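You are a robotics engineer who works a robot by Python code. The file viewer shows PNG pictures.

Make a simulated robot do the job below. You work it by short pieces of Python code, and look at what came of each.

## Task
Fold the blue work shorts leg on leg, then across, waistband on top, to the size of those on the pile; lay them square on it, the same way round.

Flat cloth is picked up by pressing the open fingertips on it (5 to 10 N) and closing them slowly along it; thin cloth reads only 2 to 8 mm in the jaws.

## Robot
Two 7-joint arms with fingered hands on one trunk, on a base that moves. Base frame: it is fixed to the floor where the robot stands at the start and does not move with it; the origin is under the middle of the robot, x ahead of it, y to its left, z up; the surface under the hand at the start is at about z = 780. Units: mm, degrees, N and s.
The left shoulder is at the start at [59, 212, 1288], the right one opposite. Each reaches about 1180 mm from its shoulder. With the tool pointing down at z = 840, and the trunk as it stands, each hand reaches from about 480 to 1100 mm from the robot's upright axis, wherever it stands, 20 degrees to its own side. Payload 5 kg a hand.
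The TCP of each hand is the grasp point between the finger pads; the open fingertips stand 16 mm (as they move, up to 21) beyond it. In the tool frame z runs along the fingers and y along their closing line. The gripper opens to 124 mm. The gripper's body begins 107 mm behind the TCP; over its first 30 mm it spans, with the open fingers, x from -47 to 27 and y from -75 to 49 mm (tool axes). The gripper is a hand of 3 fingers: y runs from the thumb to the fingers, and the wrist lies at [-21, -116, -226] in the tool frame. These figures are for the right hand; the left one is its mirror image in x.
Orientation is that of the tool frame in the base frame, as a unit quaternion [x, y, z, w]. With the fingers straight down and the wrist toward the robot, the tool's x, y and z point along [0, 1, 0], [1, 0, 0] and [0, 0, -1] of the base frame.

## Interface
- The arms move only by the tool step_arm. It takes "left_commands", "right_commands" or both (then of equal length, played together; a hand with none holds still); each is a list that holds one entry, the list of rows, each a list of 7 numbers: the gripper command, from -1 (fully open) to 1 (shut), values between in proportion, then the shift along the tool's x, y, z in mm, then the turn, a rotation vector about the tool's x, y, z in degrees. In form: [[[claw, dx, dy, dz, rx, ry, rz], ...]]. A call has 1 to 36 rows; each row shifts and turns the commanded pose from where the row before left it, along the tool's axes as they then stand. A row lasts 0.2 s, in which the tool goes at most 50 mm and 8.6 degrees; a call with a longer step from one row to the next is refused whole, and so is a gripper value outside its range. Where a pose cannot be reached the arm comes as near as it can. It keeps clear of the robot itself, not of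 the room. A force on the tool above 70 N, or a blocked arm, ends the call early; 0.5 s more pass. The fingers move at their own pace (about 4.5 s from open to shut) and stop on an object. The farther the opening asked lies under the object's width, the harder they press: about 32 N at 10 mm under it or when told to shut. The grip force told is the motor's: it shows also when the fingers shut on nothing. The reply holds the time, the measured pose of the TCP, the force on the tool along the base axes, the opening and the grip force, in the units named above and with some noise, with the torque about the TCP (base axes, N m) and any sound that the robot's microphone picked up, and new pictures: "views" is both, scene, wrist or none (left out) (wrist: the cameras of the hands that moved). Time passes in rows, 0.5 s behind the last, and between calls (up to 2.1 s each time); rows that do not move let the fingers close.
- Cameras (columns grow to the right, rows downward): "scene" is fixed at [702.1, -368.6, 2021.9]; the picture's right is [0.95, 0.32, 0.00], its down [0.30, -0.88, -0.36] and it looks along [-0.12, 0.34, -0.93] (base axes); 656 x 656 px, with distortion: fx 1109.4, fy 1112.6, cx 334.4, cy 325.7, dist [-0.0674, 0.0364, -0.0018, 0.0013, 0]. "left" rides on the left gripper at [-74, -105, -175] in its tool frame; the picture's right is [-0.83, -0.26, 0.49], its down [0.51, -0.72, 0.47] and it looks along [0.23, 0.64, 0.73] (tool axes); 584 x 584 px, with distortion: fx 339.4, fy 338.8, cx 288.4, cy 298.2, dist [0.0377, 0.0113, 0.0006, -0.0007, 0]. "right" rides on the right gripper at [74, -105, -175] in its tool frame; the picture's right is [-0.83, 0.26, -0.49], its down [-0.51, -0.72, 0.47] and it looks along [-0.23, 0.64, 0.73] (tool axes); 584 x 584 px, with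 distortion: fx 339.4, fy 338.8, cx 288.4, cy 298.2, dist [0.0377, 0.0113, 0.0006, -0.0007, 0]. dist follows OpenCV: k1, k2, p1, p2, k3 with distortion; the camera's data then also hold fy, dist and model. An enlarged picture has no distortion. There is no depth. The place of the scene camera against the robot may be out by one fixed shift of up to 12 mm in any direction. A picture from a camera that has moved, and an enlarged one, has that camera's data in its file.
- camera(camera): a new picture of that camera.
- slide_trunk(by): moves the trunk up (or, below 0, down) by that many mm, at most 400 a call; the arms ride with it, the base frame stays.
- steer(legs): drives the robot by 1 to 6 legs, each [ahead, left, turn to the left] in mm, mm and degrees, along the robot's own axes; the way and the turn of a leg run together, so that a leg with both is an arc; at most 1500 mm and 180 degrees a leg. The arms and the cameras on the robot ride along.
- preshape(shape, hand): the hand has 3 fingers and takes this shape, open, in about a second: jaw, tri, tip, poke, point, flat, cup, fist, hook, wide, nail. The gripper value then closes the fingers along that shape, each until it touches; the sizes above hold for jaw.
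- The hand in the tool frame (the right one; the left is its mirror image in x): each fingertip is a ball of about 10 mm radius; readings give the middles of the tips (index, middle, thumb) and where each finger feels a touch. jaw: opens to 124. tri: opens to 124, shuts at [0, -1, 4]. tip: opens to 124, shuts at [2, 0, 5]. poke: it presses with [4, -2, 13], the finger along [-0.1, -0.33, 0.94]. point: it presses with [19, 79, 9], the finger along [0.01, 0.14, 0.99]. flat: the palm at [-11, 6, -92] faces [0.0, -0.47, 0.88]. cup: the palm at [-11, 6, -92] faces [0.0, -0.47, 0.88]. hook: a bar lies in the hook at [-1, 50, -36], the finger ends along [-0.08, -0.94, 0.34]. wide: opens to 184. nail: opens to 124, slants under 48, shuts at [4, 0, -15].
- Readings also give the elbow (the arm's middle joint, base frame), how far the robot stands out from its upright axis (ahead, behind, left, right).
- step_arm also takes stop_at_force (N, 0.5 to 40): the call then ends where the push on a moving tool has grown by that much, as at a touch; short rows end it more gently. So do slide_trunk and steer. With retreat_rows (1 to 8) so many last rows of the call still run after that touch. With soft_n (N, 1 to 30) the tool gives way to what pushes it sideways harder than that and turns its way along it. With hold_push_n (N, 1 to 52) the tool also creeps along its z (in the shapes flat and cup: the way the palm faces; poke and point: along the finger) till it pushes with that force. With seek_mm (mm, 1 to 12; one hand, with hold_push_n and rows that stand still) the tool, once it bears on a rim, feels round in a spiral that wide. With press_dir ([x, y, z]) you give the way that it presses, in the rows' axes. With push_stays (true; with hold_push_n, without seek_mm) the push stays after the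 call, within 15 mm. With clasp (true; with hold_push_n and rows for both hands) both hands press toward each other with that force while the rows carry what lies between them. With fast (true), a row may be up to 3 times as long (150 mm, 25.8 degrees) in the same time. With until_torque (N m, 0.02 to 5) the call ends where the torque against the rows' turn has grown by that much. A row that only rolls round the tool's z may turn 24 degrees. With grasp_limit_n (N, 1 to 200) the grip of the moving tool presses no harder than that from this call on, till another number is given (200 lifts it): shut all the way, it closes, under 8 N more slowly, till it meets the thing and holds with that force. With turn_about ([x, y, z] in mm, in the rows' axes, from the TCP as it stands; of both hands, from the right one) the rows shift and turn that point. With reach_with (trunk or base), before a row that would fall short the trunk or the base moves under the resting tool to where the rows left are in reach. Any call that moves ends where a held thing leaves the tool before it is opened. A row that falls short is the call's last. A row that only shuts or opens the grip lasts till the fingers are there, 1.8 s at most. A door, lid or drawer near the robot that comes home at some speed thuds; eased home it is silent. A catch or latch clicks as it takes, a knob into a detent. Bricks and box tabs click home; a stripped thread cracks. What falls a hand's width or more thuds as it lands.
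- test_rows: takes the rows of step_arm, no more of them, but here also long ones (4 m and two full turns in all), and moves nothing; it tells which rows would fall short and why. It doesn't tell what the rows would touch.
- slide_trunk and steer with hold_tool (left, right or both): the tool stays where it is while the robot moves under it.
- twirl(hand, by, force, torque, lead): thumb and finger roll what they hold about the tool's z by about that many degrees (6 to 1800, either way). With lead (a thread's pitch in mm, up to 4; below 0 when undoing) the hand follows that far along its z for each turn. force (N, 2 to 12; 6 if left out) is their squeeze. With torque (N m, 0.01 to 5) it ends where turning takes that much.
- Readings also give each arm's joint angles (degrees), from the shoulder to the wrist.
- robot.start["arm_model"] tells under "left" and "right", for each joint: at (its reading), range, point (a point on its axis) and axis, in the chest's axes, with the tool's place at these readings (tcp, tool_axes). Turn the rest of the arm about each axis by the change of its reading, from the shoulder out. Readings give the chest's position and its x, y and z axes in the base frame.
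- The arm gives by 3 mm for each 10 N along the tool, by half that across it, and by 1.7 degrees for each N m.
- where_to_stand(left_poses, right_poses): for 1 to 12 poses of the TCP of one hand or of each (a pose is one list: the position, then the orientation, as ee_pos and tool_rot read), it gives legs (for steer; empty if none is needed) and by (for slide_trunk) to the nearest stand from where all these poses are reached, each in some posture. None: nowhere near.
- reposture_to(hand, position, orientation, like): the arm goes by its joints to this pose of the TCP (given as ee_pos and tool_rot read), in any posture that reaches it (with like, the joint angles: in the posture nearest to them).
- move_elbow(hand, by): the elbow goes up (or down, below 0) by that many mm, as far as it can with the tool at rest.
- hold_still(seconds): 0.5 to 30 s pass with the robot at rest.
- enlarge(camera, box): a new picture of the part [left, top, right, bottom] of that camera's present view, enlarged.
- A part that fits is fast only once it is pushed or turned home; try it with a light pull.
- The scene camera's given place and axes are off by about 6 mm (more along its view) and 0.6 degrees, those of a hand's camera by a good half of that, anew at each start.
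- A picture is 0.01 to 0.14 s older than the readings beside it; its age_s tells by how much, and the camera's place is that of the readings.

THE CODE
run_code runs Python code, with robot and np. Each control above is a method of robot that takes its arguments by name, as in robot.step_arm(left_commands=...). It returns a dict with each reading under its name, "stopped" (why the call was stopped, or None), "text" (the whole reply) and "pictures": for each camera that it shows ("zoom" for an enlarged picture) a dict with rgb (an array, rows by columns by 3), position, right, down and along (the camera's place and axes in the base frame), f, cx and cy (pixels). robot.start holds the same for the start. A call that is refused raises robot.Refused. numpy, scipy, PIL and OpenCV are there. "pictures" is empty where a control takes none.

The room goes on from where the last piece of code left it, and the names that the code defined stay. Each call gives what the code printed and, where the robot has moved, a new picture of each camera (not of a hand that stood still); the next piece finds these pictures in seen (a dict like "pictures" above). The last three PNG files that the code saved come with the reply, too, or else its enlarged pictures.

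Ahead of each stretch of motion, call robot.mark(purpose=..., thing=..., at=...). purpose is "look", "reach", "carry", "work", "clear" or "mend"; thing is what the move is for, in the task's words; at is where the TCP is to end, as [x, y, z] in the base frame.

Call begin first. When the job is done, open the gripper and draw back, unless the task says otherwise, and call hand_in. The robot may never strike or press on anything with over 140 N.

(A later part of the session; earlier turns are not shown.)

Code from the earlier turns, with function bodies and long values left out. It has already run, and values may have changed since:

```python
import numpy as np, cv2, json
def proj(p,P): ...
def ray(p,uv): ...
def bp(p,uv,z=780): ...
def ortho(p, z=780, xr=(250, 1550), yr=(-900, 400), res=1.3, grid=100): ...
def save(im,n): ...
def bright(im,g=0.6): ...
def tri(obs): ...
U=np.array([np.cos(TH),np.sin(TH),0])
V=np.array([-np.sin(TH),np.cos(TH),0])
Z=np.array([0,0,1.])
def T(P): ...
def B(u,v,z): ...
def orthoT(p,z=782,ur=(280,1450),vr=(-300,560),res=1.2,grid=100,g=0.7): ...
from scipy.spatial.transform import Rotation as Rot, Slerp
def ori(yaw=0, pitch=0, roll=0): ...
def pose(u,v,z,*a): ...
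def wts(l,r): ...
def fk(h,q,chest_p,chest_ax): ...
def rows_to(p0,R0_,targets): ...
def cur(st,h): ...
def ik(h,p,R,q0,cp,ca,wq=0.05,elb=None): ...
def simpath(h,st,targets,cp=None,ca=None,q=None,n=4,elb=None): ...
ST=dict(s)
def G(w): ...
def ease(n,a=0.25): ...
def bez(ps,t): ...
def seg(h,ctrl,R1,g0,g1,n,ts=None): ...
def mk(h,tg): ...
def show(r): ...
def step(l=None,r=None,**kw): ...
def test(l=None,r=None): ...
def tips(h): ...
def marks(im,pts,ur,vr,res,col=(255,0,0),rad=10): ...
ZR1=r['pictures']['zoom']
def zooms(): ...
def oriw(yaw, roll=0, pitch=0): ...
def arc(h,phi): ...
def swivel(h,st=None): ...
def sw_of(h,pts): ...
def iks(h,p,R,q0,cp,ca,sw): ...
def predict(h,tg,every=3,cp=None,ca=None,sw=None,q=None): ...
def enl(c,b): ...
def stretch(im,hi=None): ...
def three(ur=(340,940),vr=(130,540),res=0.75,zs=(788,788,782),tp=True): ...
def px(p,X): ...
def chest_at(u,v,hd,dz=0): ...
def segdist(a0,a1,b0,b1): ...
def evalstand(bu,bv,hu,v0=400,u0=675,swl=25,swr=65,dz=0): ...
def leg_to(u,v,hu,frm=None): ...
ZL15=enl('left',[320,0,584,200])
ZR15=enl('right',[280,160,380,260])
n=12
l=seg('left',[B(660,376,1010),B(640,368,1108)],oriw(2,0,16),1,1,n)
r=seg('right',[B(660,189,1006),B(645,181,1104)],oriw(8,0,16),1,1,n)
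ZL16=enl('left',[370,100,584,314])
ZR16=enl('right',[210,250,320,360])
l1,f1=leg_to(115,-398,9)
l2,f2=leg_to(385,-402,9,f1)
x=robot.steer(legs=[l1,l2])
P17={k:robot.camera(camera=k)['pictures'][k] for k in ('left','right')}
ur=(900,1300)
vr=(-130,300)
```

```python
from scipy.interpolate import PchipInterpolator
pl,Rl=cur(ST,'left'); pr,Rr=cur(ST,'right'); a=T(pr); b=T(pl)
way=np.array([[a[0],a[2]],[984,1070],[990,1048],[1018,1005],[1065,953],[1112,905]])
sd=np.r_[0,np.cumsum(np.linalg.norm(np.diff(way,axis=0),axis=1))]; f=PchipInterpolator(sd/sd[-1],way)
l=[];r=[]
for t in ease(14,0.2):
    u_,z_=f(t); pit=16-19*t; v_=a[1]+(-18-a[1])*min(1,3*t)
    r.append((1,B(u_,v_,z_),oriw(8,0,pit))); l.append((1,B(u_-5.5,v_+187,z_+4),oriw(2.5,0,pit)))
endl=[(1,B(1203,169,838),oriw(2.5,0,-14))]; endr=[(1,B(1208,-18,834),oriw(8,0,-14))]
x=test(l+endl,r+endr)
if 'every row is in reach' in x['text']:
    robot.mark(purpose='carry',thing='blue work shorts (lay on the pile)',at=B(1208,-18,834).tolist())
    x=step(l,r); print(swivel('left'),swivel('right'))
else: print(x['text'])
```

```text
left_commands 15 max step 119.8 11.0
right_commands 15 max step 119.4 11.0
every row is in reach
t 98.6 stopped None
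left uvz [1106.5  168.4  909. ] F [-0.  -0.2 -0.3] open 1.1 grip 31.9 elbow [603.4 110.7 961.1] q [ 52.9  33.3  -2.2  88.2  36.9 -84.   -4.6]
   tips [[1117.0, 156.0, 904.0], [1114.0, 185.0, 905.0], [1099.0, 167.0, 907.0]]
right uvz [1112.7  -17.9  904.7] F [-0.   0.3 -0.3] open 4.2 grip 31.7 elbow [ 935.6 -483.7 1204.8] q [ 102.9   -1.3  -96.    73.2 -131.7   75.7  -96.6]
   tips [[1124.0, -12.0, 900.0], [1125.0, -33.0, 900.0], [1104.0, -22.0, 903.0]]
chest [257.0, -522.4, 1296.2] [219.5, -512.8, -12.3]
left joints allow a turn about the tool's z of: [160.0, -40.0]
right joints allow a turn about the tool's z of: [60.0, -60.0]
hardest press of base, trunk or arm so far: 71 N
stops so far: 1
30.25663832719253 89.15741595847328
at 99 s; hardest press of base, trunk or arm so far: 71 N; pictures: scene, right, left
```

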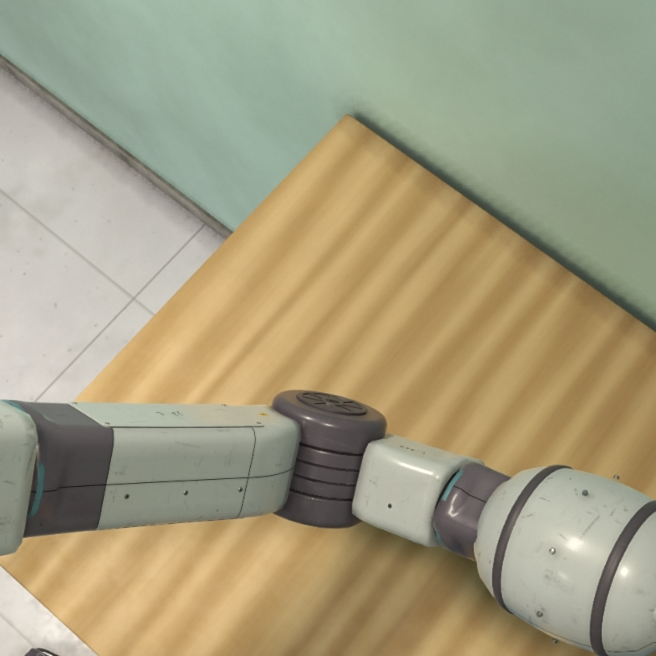

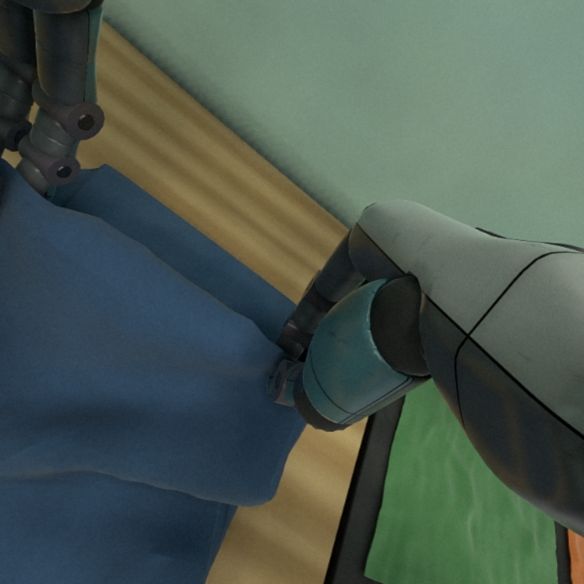

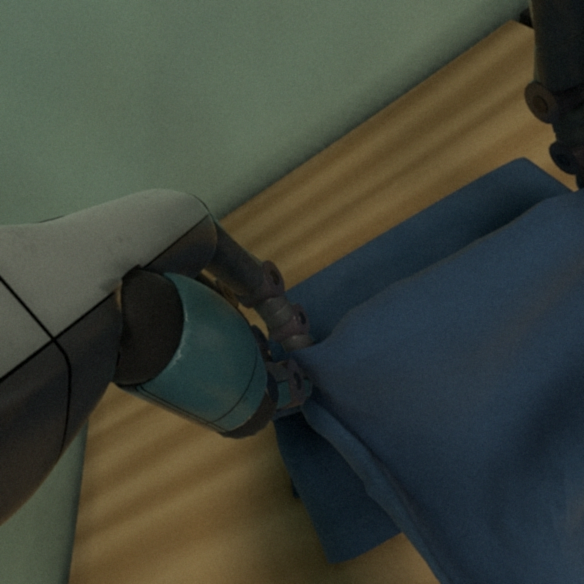

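```python
P18={k:dict(v) for k,v in seen.items()}
a=enl('right',[0,284,300,584]); b=enl('left',[254,254,584,584])
save(np.hstack([stretch(b['rgb']),stretch(a['rgb'])]),'z1.png')
ur=(900,1300);vr=(-130,300)
save(np.hstack([orthoT(P18['left'],820,ur,vr,0.7,50),orthoT(P18['right'],812,ur,vr,0.7,50)]),'a.png')
for z in (815,830,850,870): print(z,T(bp(P18['right'],[[0,475],[90,471],[200,500],[262,505],[277,490]],z)).tolist())
print(T(P18['right']['position']),T(P18['left']['position']))
```

```text
815 [[1001.9445938685744, 79.86524787085872, 815.0], [1022.557835341922, 42.573217693540414, 815.0], [1039.546523137047, -28.146872268500886, 815.0], [1057.3431523718139, -71.52325181493273, 815.0], [1071.2260918976494, -78.13538699565179, 815.0]]
830 [[1002.2747609024763, 77.82212543364058, 830.0], [1021.7406976556003, 42.60571845728618, 830.0], [1037.7838184120358, -24.178188389984673, 830.0], [1054.5899116968155, -65.14029820284888, 830.0], [1067.7001458687084, -71.38441101729425, 830.0]]
850 [[1002.7149836143453, 75.09796218401635, 850.0], [1020.651180740505, 42.649052808947225, 850.0], [1035.433545445354, -18.886609885296448, 850.0], [1050.918924130151, -56.62969338673715, 850.0], [1062.9988844967872, -62.38310971281738, 850.0]]
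870 [[1003.1552063262145, 72.37379893439221, 870.0], [1019.5616638254095, 42.69238716060834, 870.0], [1033.0832724786724, -13.595031380608168, 870.0], [1047.2479365634865, -48.11908857062541, 870.0], [1058.2976231248658, -53.3818084083406, 870.0]]
[1007.9   43.2 1084.5] [1014.7   91.2 1088.4]
at 99 s; hardest press of base, trunk or arm so far: 71 N; pictures: z1.png, a.png
```

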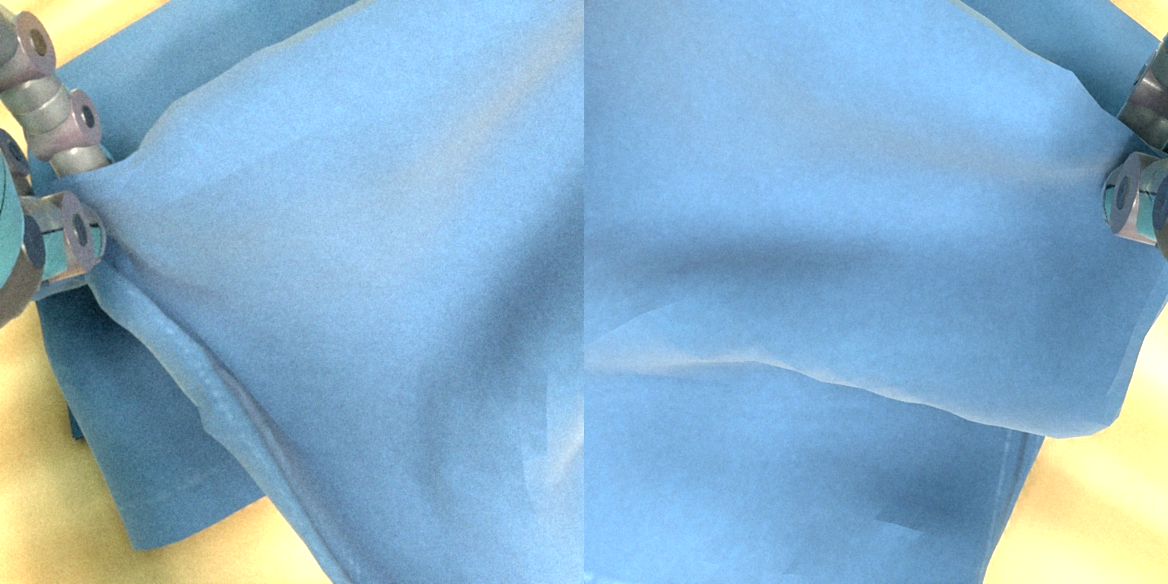

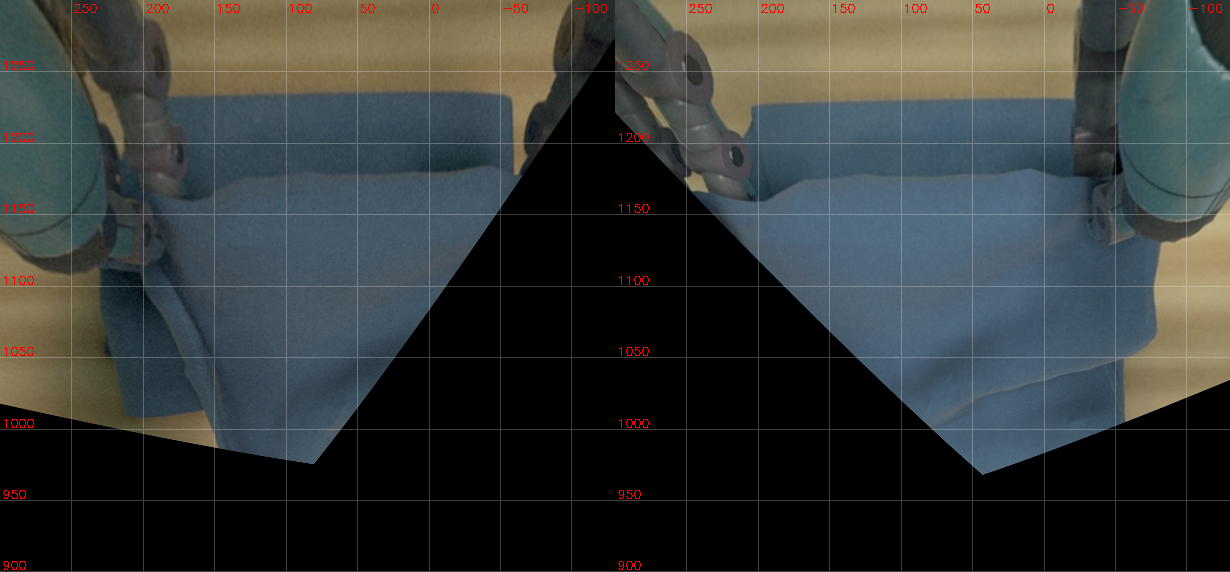

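```python
a=T(ST['right_ee_pos'])
way=np.array([[a[0],a[2]],[1160,886],[1190,858],[1206,838]])
sd=np.r_[0,np.cumsum(np.linalg.norm(np.diff(way,axis=0),axis=1))]; f=PchipInterpolator(sd/sd[-1],way)
l=[];r=[]
for t in ease(9,0.25):
    u_,z_=f(t); pit=-3-11*t
    r.append((1,B(u_,-17,z_),oriw(8,0,pit))); l.append((1,B(u_-6,170,z_+4),oriw(2.5,0,pit)))
x=test(l,r)
if 'every row is in reach' in x['text']:
    robot.mark(purpose='carry',thing='blue work shorts (lay on the pile)',at=r[-1][1].tolist())
    x=step(l,r)
    P19={k:robot.camera(camera=k)['pictures'][k] for k in ('left','right')}
    ur=(1000,1300);vr=(-130,300)
    save(np.hstack([orthoT(P19['left'],825,ur,vr,0.6,50),orthoT(P19['right'],818,ur,vr,0.6,50)]),'a.png')
```

```text
left_commands 9 max step 16.3 1.5
right_commands 9 max step 16.3 1.5
every row is in reach
t 101.2 stopped None
left uvz [1199.8  169.5  842.4] F [ 0.5 -1.4  2.5] open 1.1 grip 32.1 elbow [ 720.2   71.1 1022.9] q [ 70.1  26.2 -12.4  57.   31.9 -80.4 -11. ]
   tips [[1209.0, 157.0, 836.0], [1207.0, 186.0, 837.0], [1192.0, 168.0, 842.0]]
right uvz [1204.9  -17.3  838.5] F [-0.7  1.5  1.5] open 4.2 grip 32.3 elbow [ 896.3 -398.3 1173.2] q [  98.1  -12.3  -92.4   36.5 -118.7   65.5 -123.1]
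   tips [[1215.0, -12.0, 831.0], [1216.0, -32.0, 832.0], [1196.0, -19.0, 839.0]]
chest [256.2, -522.4, 1296.0] [219.5, -512.7, -12.3]
left joints allow a turn about the tool's z of: [40.0, -40.0]
right joints allow a turn about the tool's z of: [20.0, -30.0]
hardest press of base, trunk or arm so far: 71 N
stops so far: 1
at 101 s; hardest press of base, trunk or arm so far: 71 N; pictures: scene, right, left, a.png
```

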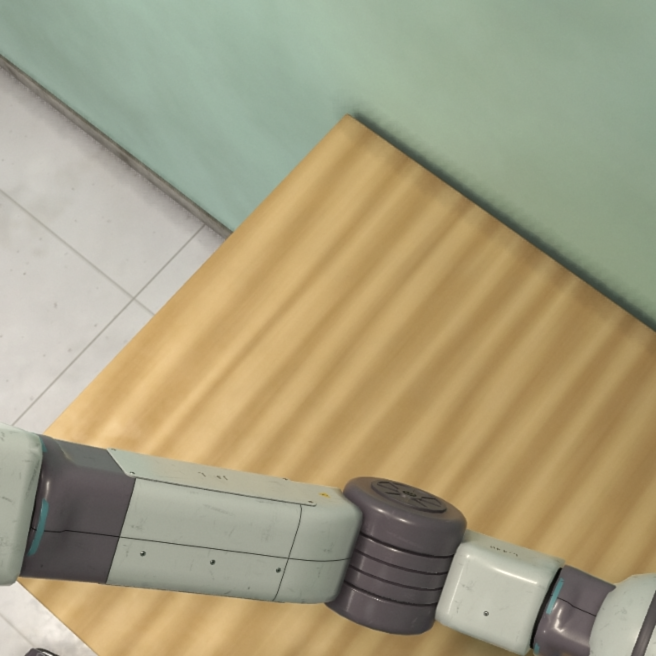

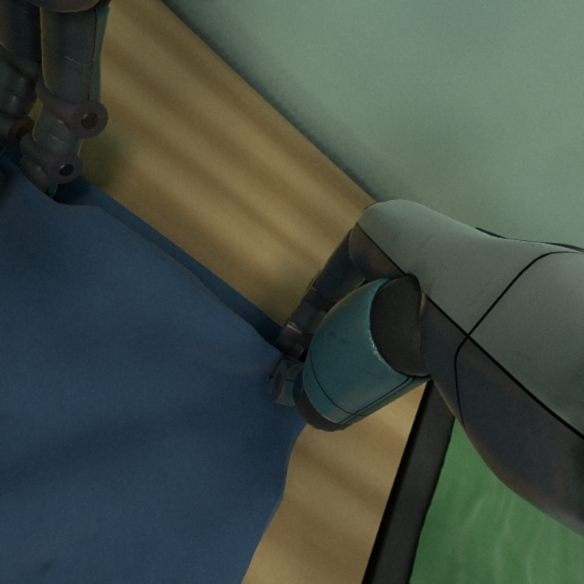

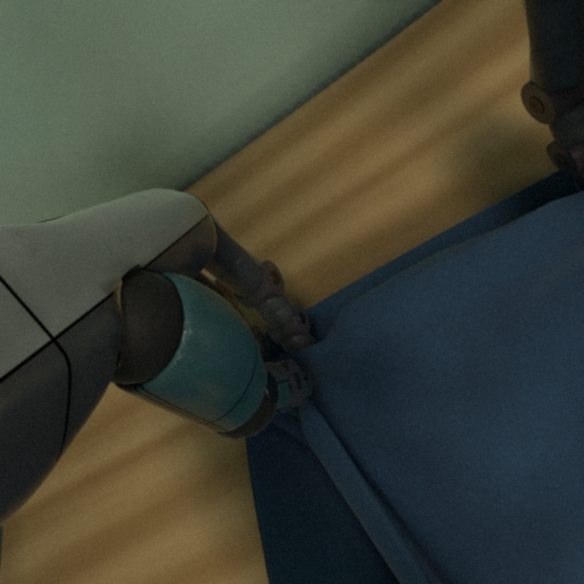

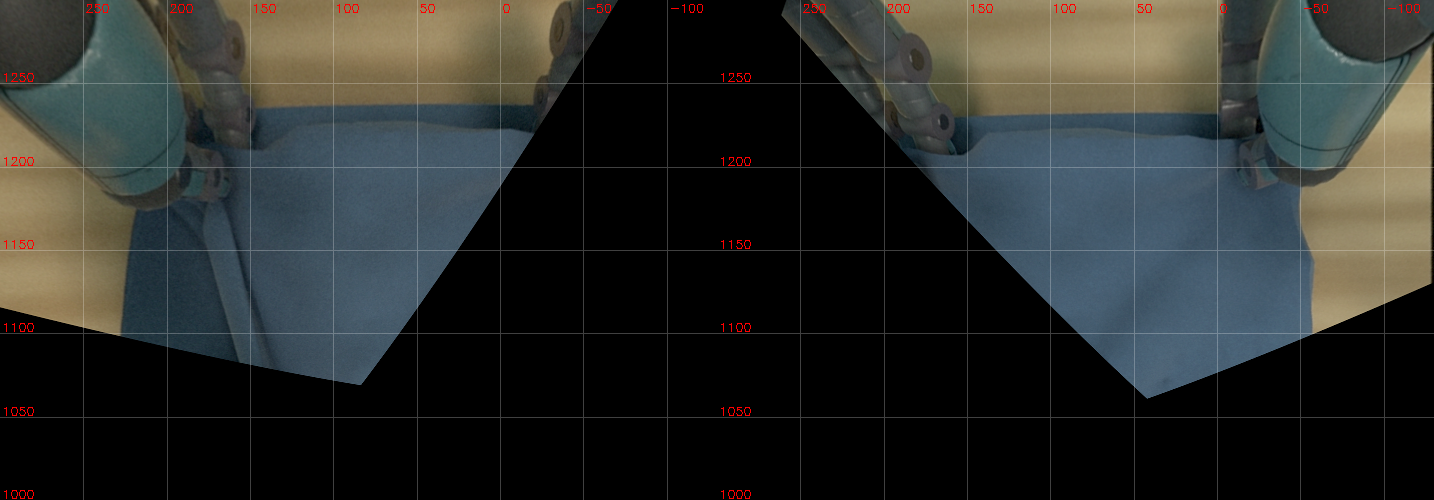

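```python
pl,Rl=cur(ST,'left'); pr,Rr=cur(ST,'right')
l=[(1,pl+3*U+2*Z,Rl),(1,pl+7*U+3*Z,Rl)]; r=[(1,pr+3*U+2*Z+0.5*V,Rr),(1,pr+7*U+3*Z+1*V,Rr)]
for w,d,z in zip([14,22,30,36,36,36,36],[9,11,13,15,17,18,18],[3,4,5,6,7,8,9]):
    l.append((G(w),pl+d*U+z*Z,Rl)); r.append((G(w),pr+d*U+z*Z+1*V,Rr))
def away(p,R,p1,R1,n,g0,g1):
    sl=Slerp([0,1],Rot.concatenate([R,R1])); out=[]
    for k,t in enumerate(ease(n)):
        out.append((g0+(g1-g0)*max(0,(k-2))/(n-3),bez([p,p+110*Z-5*U,(p+p1)/2+70*Z,p1],t),sl(min(1,t))))
    return out
l2=away(l[-1][1],Rl,B(1010,235,1020),oriw(0,0,0),14,G(36),G(70)); r2=away(r[-1][1],Rr,B(1020,-85,1010),oriw(8,0,0),14,G(36),G(70))
x=test(l+l2,r+r2); print(predict('left',l2,7,sw=35))
if 'every row is in reach' in x['text']:
    robot.mark(purpose='clear',thing='blue work shorts (let go on the pile)',at=r2[-1][1].tolist())
    x=step(l+l2,r+r2)
    P20={k:robot.camera(camera=k)['pictures'][k] for k in ('left','right')}
    ur=(900,1300);vr=(-130,300)
    save(np.hstack([orthoT(P20['left'],825,ur,vr,0.6,50),orthoT(P20['right'],818,ur,vr,0.6,50)]),'a.png')
else: print(x['text'])
```

```text
left_commands 23 max step 28.0 1.3
right_commands 23 max step 27.4 1.2
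every row is in reach
left [1217.3  169.6  859.7] e 0.0 sw 35 elb [ 730.1   87.5 1052.9] wr [1158.   189.  1106.4] q4,6 [ 53.7 -77.9] maxv 259
left [1129.9  196.8  984.4] e 0.0 sw 35 elb [ 642.8  149.  1031. ] wr [1037.4  217.  1220.6] q4,6 [ 81.2 -87.9] maxv 287
left [1010.  235. 1020.] e 0.0 sw 35 elb [533.8 179.5 999.7] wr [ 894.2  256.3 1245.5] q4,6 [ 98.8 -90.3] maxv 326
326.3451721718362
t 106.3 stopped None
left uvz [1009.4  235.5 1018.9] F [0.  0.  0.2] open 68.2 grip 0.0 elbow [548.6 161.4 983.9] q [ 48.3  41.2  10.8  99.   47.2 -93.1  -9. ]
   tips [[1053.0, 226.0, 1014.0], [1054.0, 251.0, 1013.0], [963.0, 235.0, 1016.0]]
right uvz [1020.4  -85.6 1009.3] F [-0.3 -0.1  0. ] open 68.2 grip 0.0 elbow [ 955.2 -563.  1262.1] q [ 109.6    8.4  -93.5  100.2 -130.6   89.   -85.6]
   tips [[1064.0, -71.0, 1004.0], [1066.0, -94.0, 1004.0], [974.0, -92.0, 1007.0]]
chest [256.5, -522.1, 1296.1] [219.5, -512.7, -12.3]
left joints allow a turn about the tool's z of: [170.0, -130.0]
right joints allow a turn about the tool's z of: [300.0, -70.0]
hardest press of base, trunk or arm so far: 71 N
stops so far: 1
at 106 s; hardest press of base, trunk or arm so far: 71 N; pictures: scene, right, left, a.png
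```

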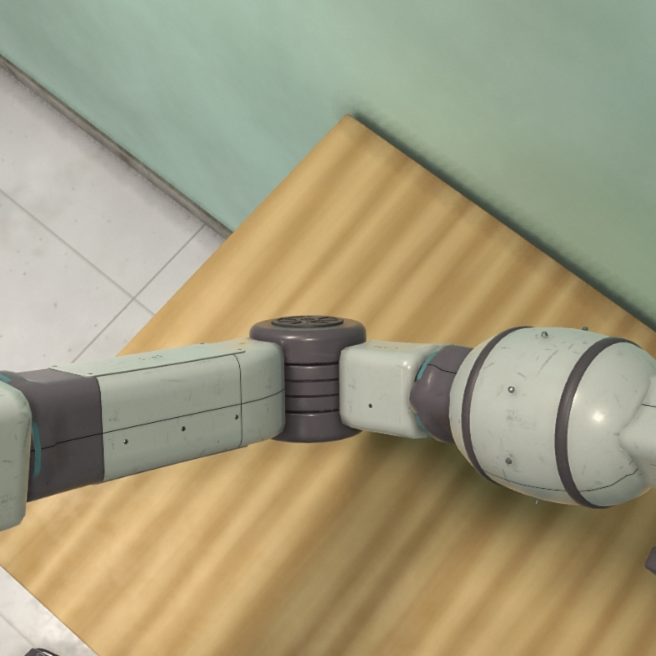

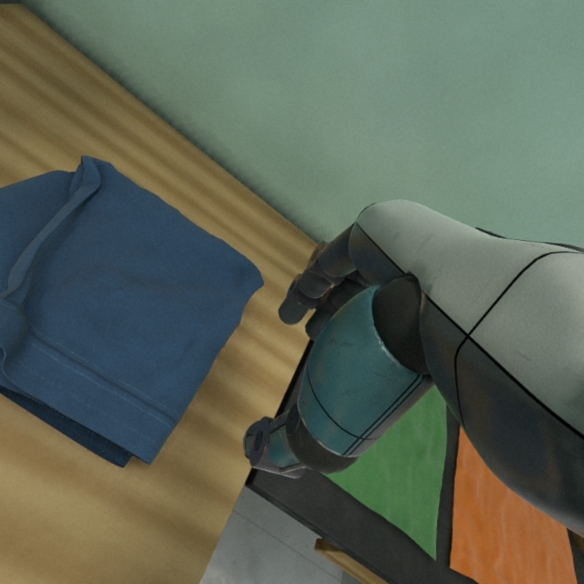

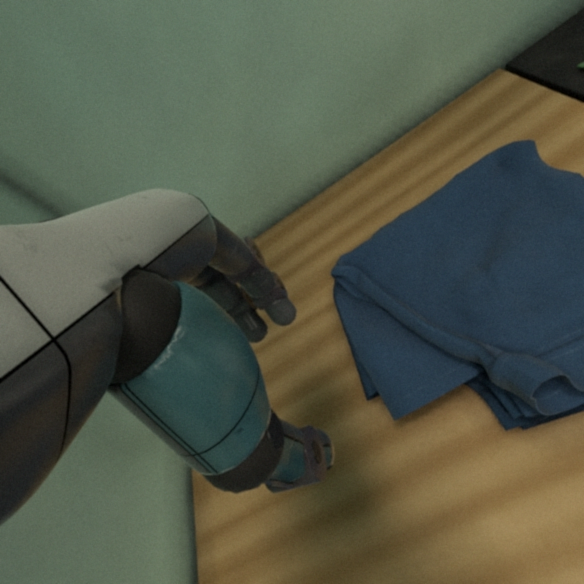

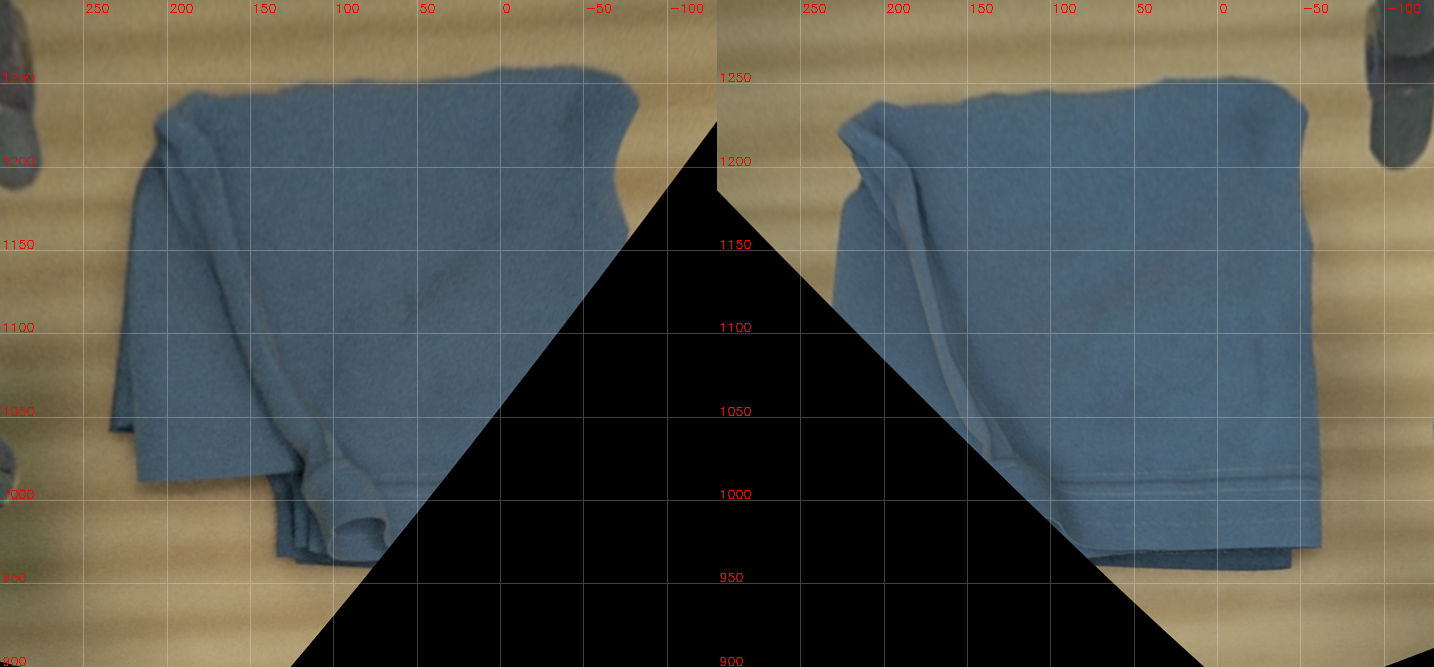

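```python
ZL20=enl('left',[300,130,584,450]); ZR20=enl('right',[0,140,300,480])
print(ZL20['rgb'].shape,ZR20['rgb'].shape)
save(np.hstack([stretch(ZL20['rgb'],130),stretch(ZR20['rgb'],150)]),'z1.png')
c=enl('left',[450,310,584,444]); ZL21=c; save(stretch(c['rgb'],120),'z2.png')
L=P20['left'];R_=P20['right']
for n,a,b in [('far left',(332,272),(82,156)),('far right',(533,141),(263,285)),('kink',(497,357),(2,298))]:
    X,er=tri([(L,a),(R_,b)]); print(n,T(X),er)
# dense height by plane sweep
ur=(940,1280);vr=(-90,260); res=1.0
def gray(p,z):
    im=orthoT(p,z,ur,vr,res,0,1.0).astype(np.float32).mean(2); m=im>2
    g=cv2.GaussianBlur(im,(0,0),1.2)-cv2.GaussianBlur(im,(0,0),7); return g,m
zs=np.arange(790,880,2.); sc=[]
for z in zs:
    a,ma=gray(ZL20,z); b,mb=gray(ZR20,z); f=lambda x:cv2.GaussianBlur(x,(0,0),9)
    sc.append(np.where(cv2.erode((ma&mb).astype(np.uint8),np.ones((15,15)))>0,f(a*b)/np.sqrt(f(a*a)*f(b*b)+1e-6),-1))
sc=np.array(sc); H=zs[sc.argmax(0)]; C=sc.max(0)
for u in range(1240,960,-20):
    print(u,[ (int(H[int(ur[1]-u),int(vr[1]-v)]) if C[int(ur[1]-u),int(vr[1]-v)]>0.5 else 0) for v in range(220,-70,-30)])
```

```text
(584, 584, 3) (584, 584, 3)
far left [1190.2  200.   859.7] [4.6, 4.6]
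far right [1191.   -51.1  869.4] [4.6, 4.6]
kink [1006.   110.2  876.5] [1.2, 1.2]
1240 [0, 0, 0, 0, 0, 0, 0, 0, 0, 0]
1220 [0, 0, 0, 0, 0, 0, 0, 0, 0, 0]
1200 [806, 0, 0, 0, 0, 0, 0, 0, 0, 0]
1180 [0, 0, 850, 0, 0, 0, 0, 0, 862, 858]
1160 [820, 0, 850, 0, 0, 0, 0, 836, 860, 0]
1140 [820, 810, 850, 0, 0, 0, 0, 840, 0, 0]
1120 [0, 0, 808, 850, 0, 0, 842, 0, 0, 0]
1100 [0, 0, 0, 0, 0, 852, 850, 0, 0, 0]
1080 [0, 0, 0, 806, 0, 854, 0, 0, 0, 0]
1060 [0, 0, 0, 806, 0, 0, 0, 0, 0, 0]
1040 [0, 0, 0, 0, 0, 0, 0, 0, 0, 0]
1020 [0, 0, 0, 0, 866, 0, 0, 0, 0, 0]
1000 [0, 0, 0, 0, 0, 0, 0, 0, 0, 0]
980 [0, 0, 0, 0, 0, 0, 0, 0, 0, 0]
at 106 s; hardest press of base, trunk or arm so far: 71 N; pictures: z1.png, z2.png
```

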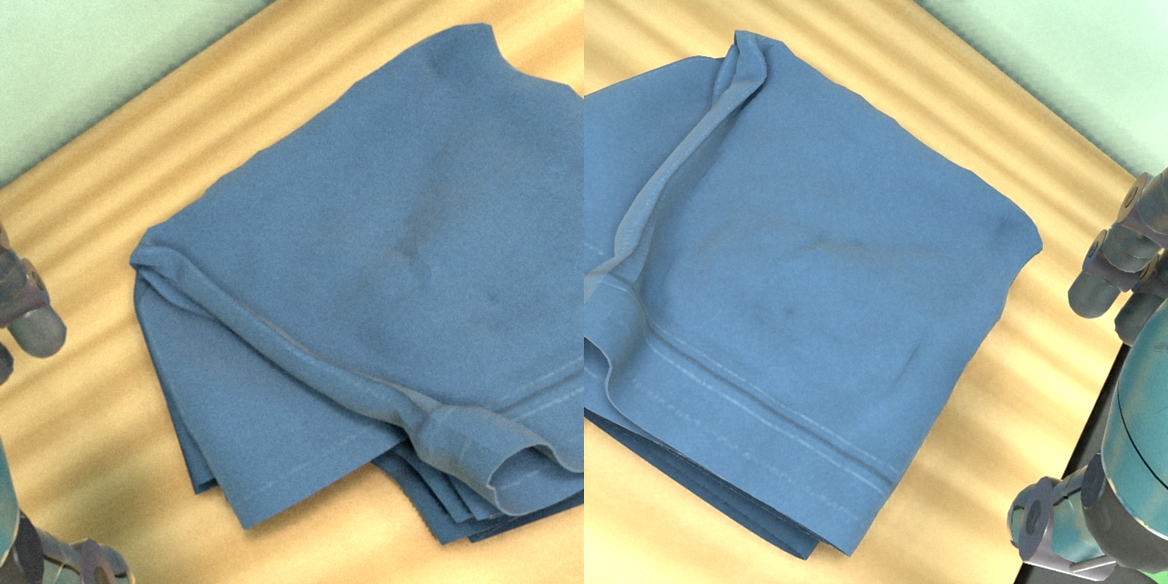

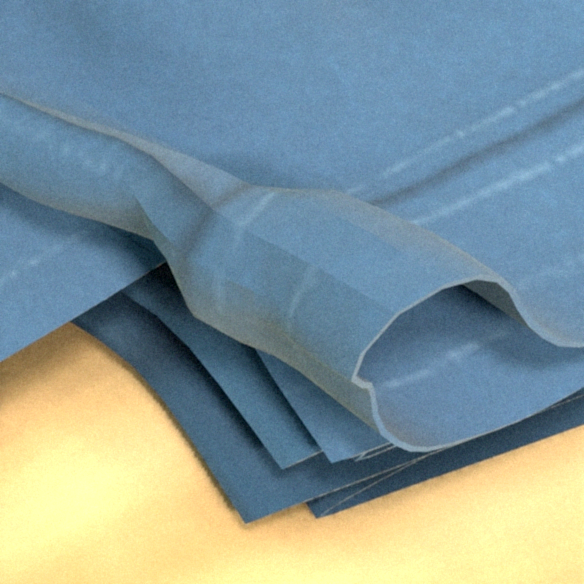

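```python
n=13
OL=oriw(27,0,4)
l=seg('left',[B(1030,130,990),B(1049,82,930),B(1049,82,866)],OL,G(70),G(110),n)
r=seg('right',[B(1010,-200,1010),B(1000,-235,990)],oriw(38,0,0),G(70),G(100),n)
x=test(l,r); print(predict('left',l,6,sw=32))
if 'every row is in reach' in x['text']:
    robot.mark(purpose='work',thing='blue work shorts (smooth the top side edge)',at=l[-1][1].tolist())
    x=step(l,r)
    P21={k:robot.camera(camera=k)['pictures'][k] for k in ('left','right')}
    ur=(920,1280);vr=(-100,280); tp=list(tips('left'))
    save(np.hstack([marks(orthoT(P21[k],z,ur,vr,0.6,50),tp,ur,vr,0.6) for k,z in (('left',845),('right',840))]),'a.png')
else: print(x['text'])
```

```text
left_commands 13 max step 26.1 2.6
right_commands 13 max step 18.3 2.8
every row is in reach
left [1011.1  226.6 1016.4] e 0.0 sw 32 elb [542.2 165.  985.3] wr [ 894.5  245.4 1241.7] q4,6 [100.  -91.9] maxv 315
left [1038.9  112.4  948. ] e 0.0 sw 32 elb [541.7 105.8 928.2] wr [ 913.5  100.1 1169. ] q4,6 [109.9 -89. ] maxv 198
left [1049.   82.  866.] e 0.0 sw 32 elb [521.9  68.9 895.4] wr [ 922.4   41.5 1082.9] q4,6 [108.9 -83.5] maxv 161
315.3629742923133
t 109.4 stopped None
left uvz [1049.5   81.5  866.1] F [ 0.1 -0.2  0.1] open 107.8 grip 0.0 elbow [530.2  34.2 877. ] q [ 37.7  24.4  -1.1 109.   10.2 -84.5  23.9]
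   tips [[1112.0, 103.0, 866.0], [1099.0, 125.0, 866.0], [990.0, 52.0, 859.0]]
right uvz [1000.6 -234.9  989.9] F [0.2 0.1 0.1] open 99.4 grip 0.1 elbow [ 928.5 -764.  1263. ] q [ 109.6   32.8  -96.4  119.  -129.7   66.1 -114. ]
   tips [[1043.0, -192.0, 985.0], [1058.0, -210.0, 985.0], [952.0, -273.0, 987.0]]
chest [256.7, -522.1, 1295.9] [219.5, -512.7, -12.3]
left joints allow a turn about the tool's z of: [220.0, -160.0]
right joints allow a turn about the tool's z of: [310.0, -40.0]
hardest press of base, trunk or arm so far: 71 N
stops so far: 1
at 109 s; hardest press of base, trunk or arm so far: 71 N; pictures: scene, right, left, a.png
```

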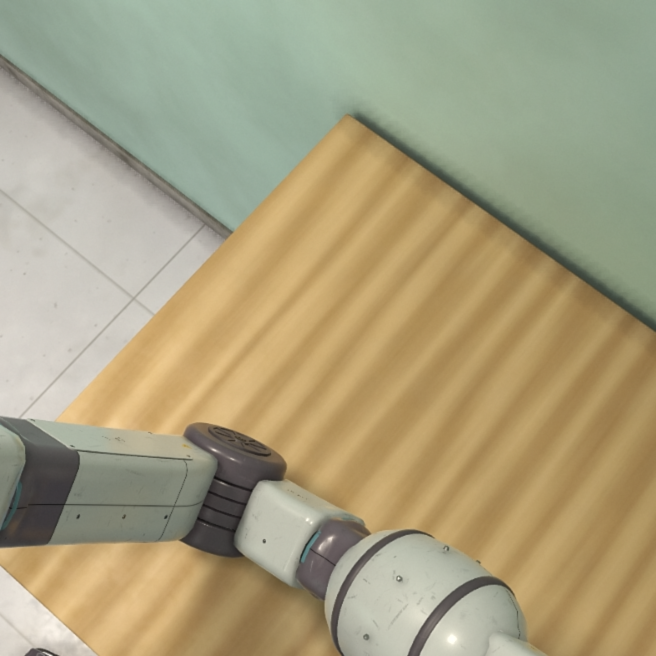

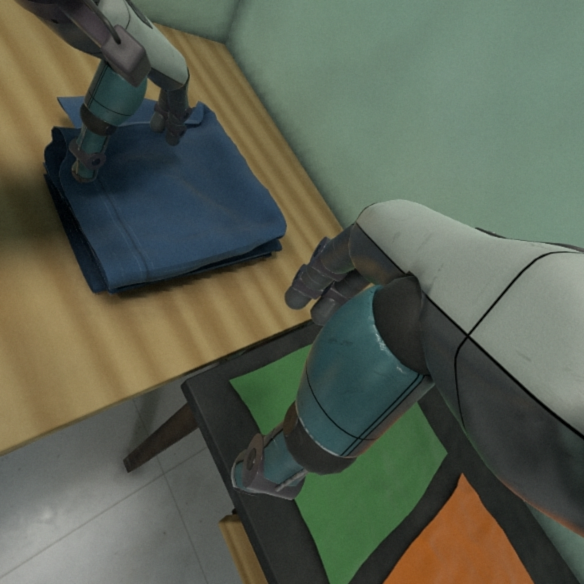

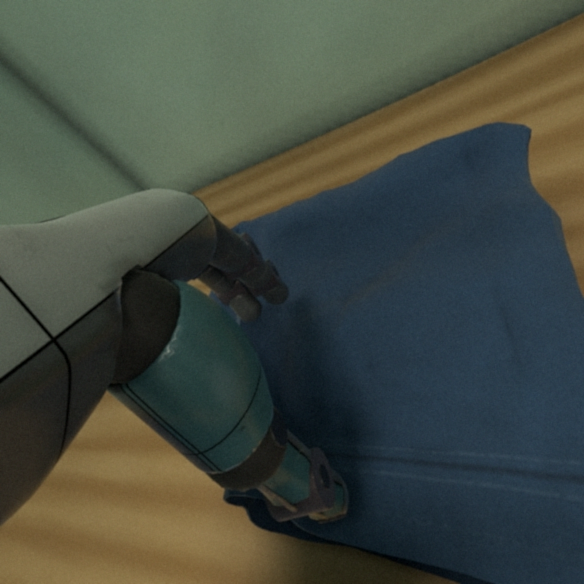

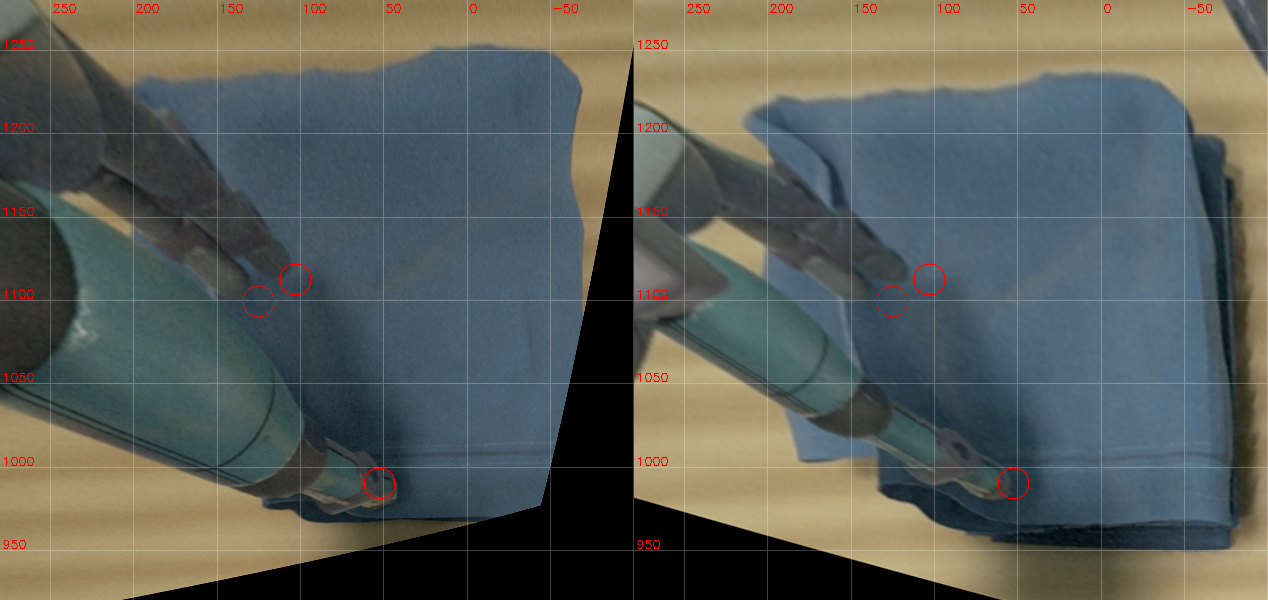

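```python
robot.mark(purpose='work',thing='blue work shorts (smooth the top side edge)',at=B(1049,82,842).tolist())
x=robot.move_elbow(hand='left',by=55); ST.update(x); print(T(x['left_elbow']),swivel('left'))
pl,Rl=cur(ST,'left')
l=[(G(110),pl-3.0*k*Z,Rl) for k in range(1,13)]
x=step(l,None,stop_at_force=1.2)
a=enl('right',[30,70,300,320]); save(stretch(a['rgb'],150),'z1.png')
```

```text
[513.4 125.2 935.9] 43.28805789645336
t 113.8 stopped stopped in row 12 (left hand): the force on the tool changed by as much as was asked; the commanded pose now lies on the row's line, as far along as the tool got
left uvz [1049.6   81.6  833. ] F [0.2 0.2 1.5] open 108.5 grip 0.0 elbow [503.7 117.2 926.9] q [ 37.9  37.3 -13.8 106.8  16.4 -77.4  38.6]
   tips [[1112.0, 103.0, 833.0], [1099.0, 125.0, 832.0], [990.0, 52.0, 826.0]]
right uvz [1000.6 -235.3  989.5] F [ 0.1 -0.1 -0.1] open 99.4 grip 0.1 elbow [ 928.3 -764.  1264. ] q [ 109.5   32.8  -96.4  118.9 -129.7   66.1 -113.9]
   tips [[1043.0, -192.0, 985.0], [1058.0, -210.0, 984.0], [952.0, -273.0, 987.0]]
chest [256.6, -522.3, 1296.9] [219.5, -512.7, -12.3]
left joints allow a turn about the tool's z of: [220.0, -170.0]
hardest press of base, trunk or arm so far: 71 N
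stops so far: 1
stopped in row 12 (left hand): the force on the tool changed by as much as was asked; the commanded pose now lies on the row's line, as far along as the tool got
at 114 s; hardest press of base, trunk or arm so far: 71 N; pictures: scene, left, z1.png
```

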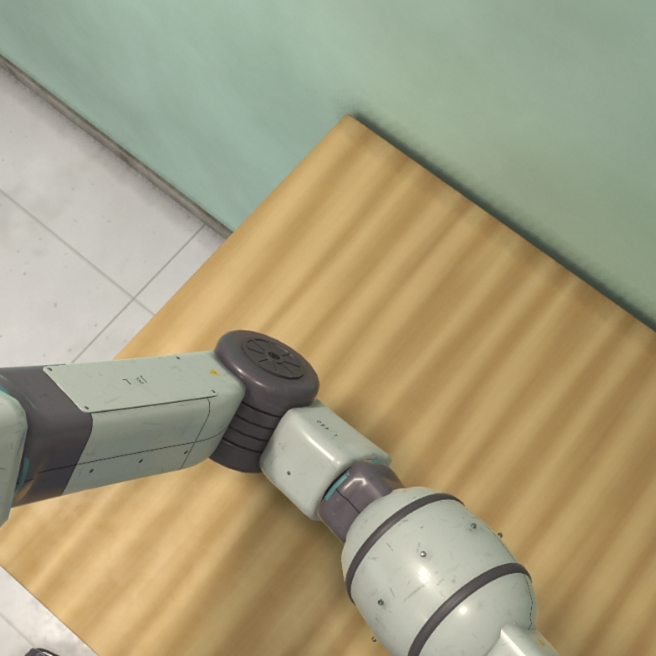

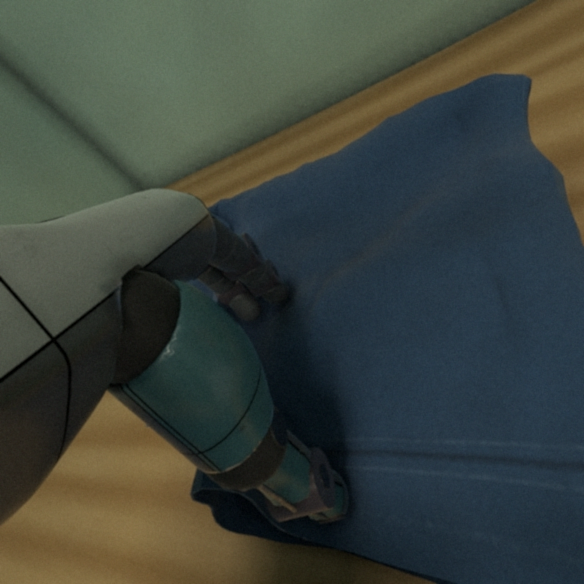

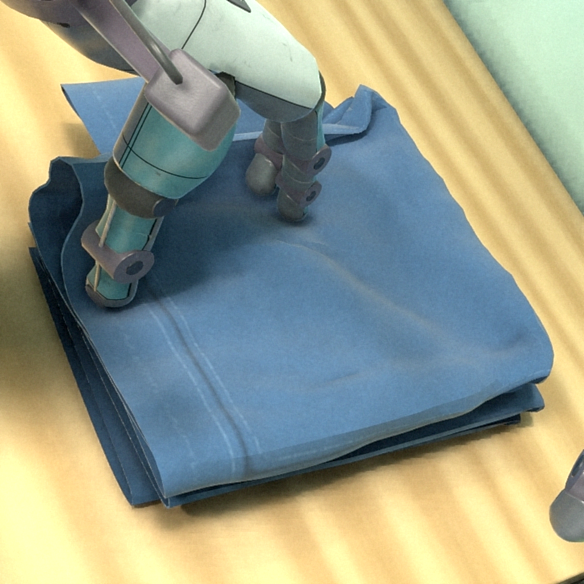

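```python
pl,Rl=cur(ST,'left'); d=-0.13*U+0.99*V
ds=[1,8,18,29,40,50,59,67,73,77]; zs=[3.5,4,4,4,4,4,5,7,12,20]
l=[(G(110),pl+a*d+z*Z,Rl) for a,z in zip(ds,zs)]
p=l[-1][1]; sl=Slerp([0,1],Rot.concatenate([Rl,oriw(5,0,0)]))
for t in ease(9): l.append((G(110),bez([p,p+70*Z+15*V,B(1005,235,985)],t),sl(min(1,t))))
x=test(l,None); print(predict('left',l,6))
if 'every row is in reach' in x['text']:
    robot.mark(purpose='work',thing='blue work shorts (smooth the top side edge)',at=l[-1][1].tolist())
    x=step(l,None)
    P22={k:robot.camera(camera=k)['pictures'][k] for k in ('left','right')}
    a=enl('left',[290,110,584,450]); b=enl('right',[30,70,300,320])
    save(np.hstack([stretch(a['rgb'],130),stretch(b['rgb'],150)]),'z1.png')
    ur=(920,1280);vr=(-100,280)
    save(np.hstack([orthoT(P22[k],z,ur,vr,0.6,50) for k,z in (('left',835),('right',828))]),'a.png')
```

```text
left_commands 19 max step 23.3 3.0
every row is in reach
left [1049.4   82.6  836.5] e 0.0 sw 43 elb [504.5 118.1 927.7] wr [ 922.6   42.9 1053.4] q4,6 [107.  -77.7] maxv 210
left [1041.9  140.1  838. ] e 0.0 sw 43 elb [490.1 128.1 932.9] wr [ 915.1  100.3 1054.9] q4,6 [104.1 -74.8] maxv 220
left [1036.5  170.9  893.8] e 0.0 sw 43 elb [496.2 151.8 956.5] wr [ 910.4  146.6 1113.5] q4,6 [104.2 -77.4] maxv 244
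left [1005.  235.  985.] e 0.0 sw 43 elb [ 496.3  196.7 1009.1] wr [ 887.8  246.2 1210.5] q4,6 [100.3 -83. ] maxv 316
316.1743145321951
t 118.1 stopped None
left uvz [1003.9  235.   985.7] F [ 0.4 -0.1  0.3] open 110.0 grip 0.0 elbow [ 474.3  226.  1047. ] q [ 42.   55.8  -1.3 100.5  55.5 -77.1   6.2]
   tips [[1070.0, 231.0, 981.0], [1067.0, 255.0, 981.0], [938.0, 229.0, 982.0]]
right uvz [1000.6 -235.3  989.5] F [ 0.1 -0.1 -0.1] open 99.4 grip 0.2 elbow [ 928.3 -764.  1264. ] q [ 109.5   32.8  -96.4  118.9 -129.8   66.1 -113.9]
   tips [[1043.0, -192.0, 985.0], [1058.0, -211.0, 984.0], [953.0, -274.0, 987.0]]
chest [256.6, -522.2, 1296.9] [219.5, -512.8, -12.3]
left joints allow a turn about the tool's z of: [180.0, -80.0]
hardest press of base, trunk or arm so far: 71 N
stops so far: 1
at 118 s; hardest press of base, trunk or arm so far: 71 N; pictures: scene, left, z1.png, a.png
```

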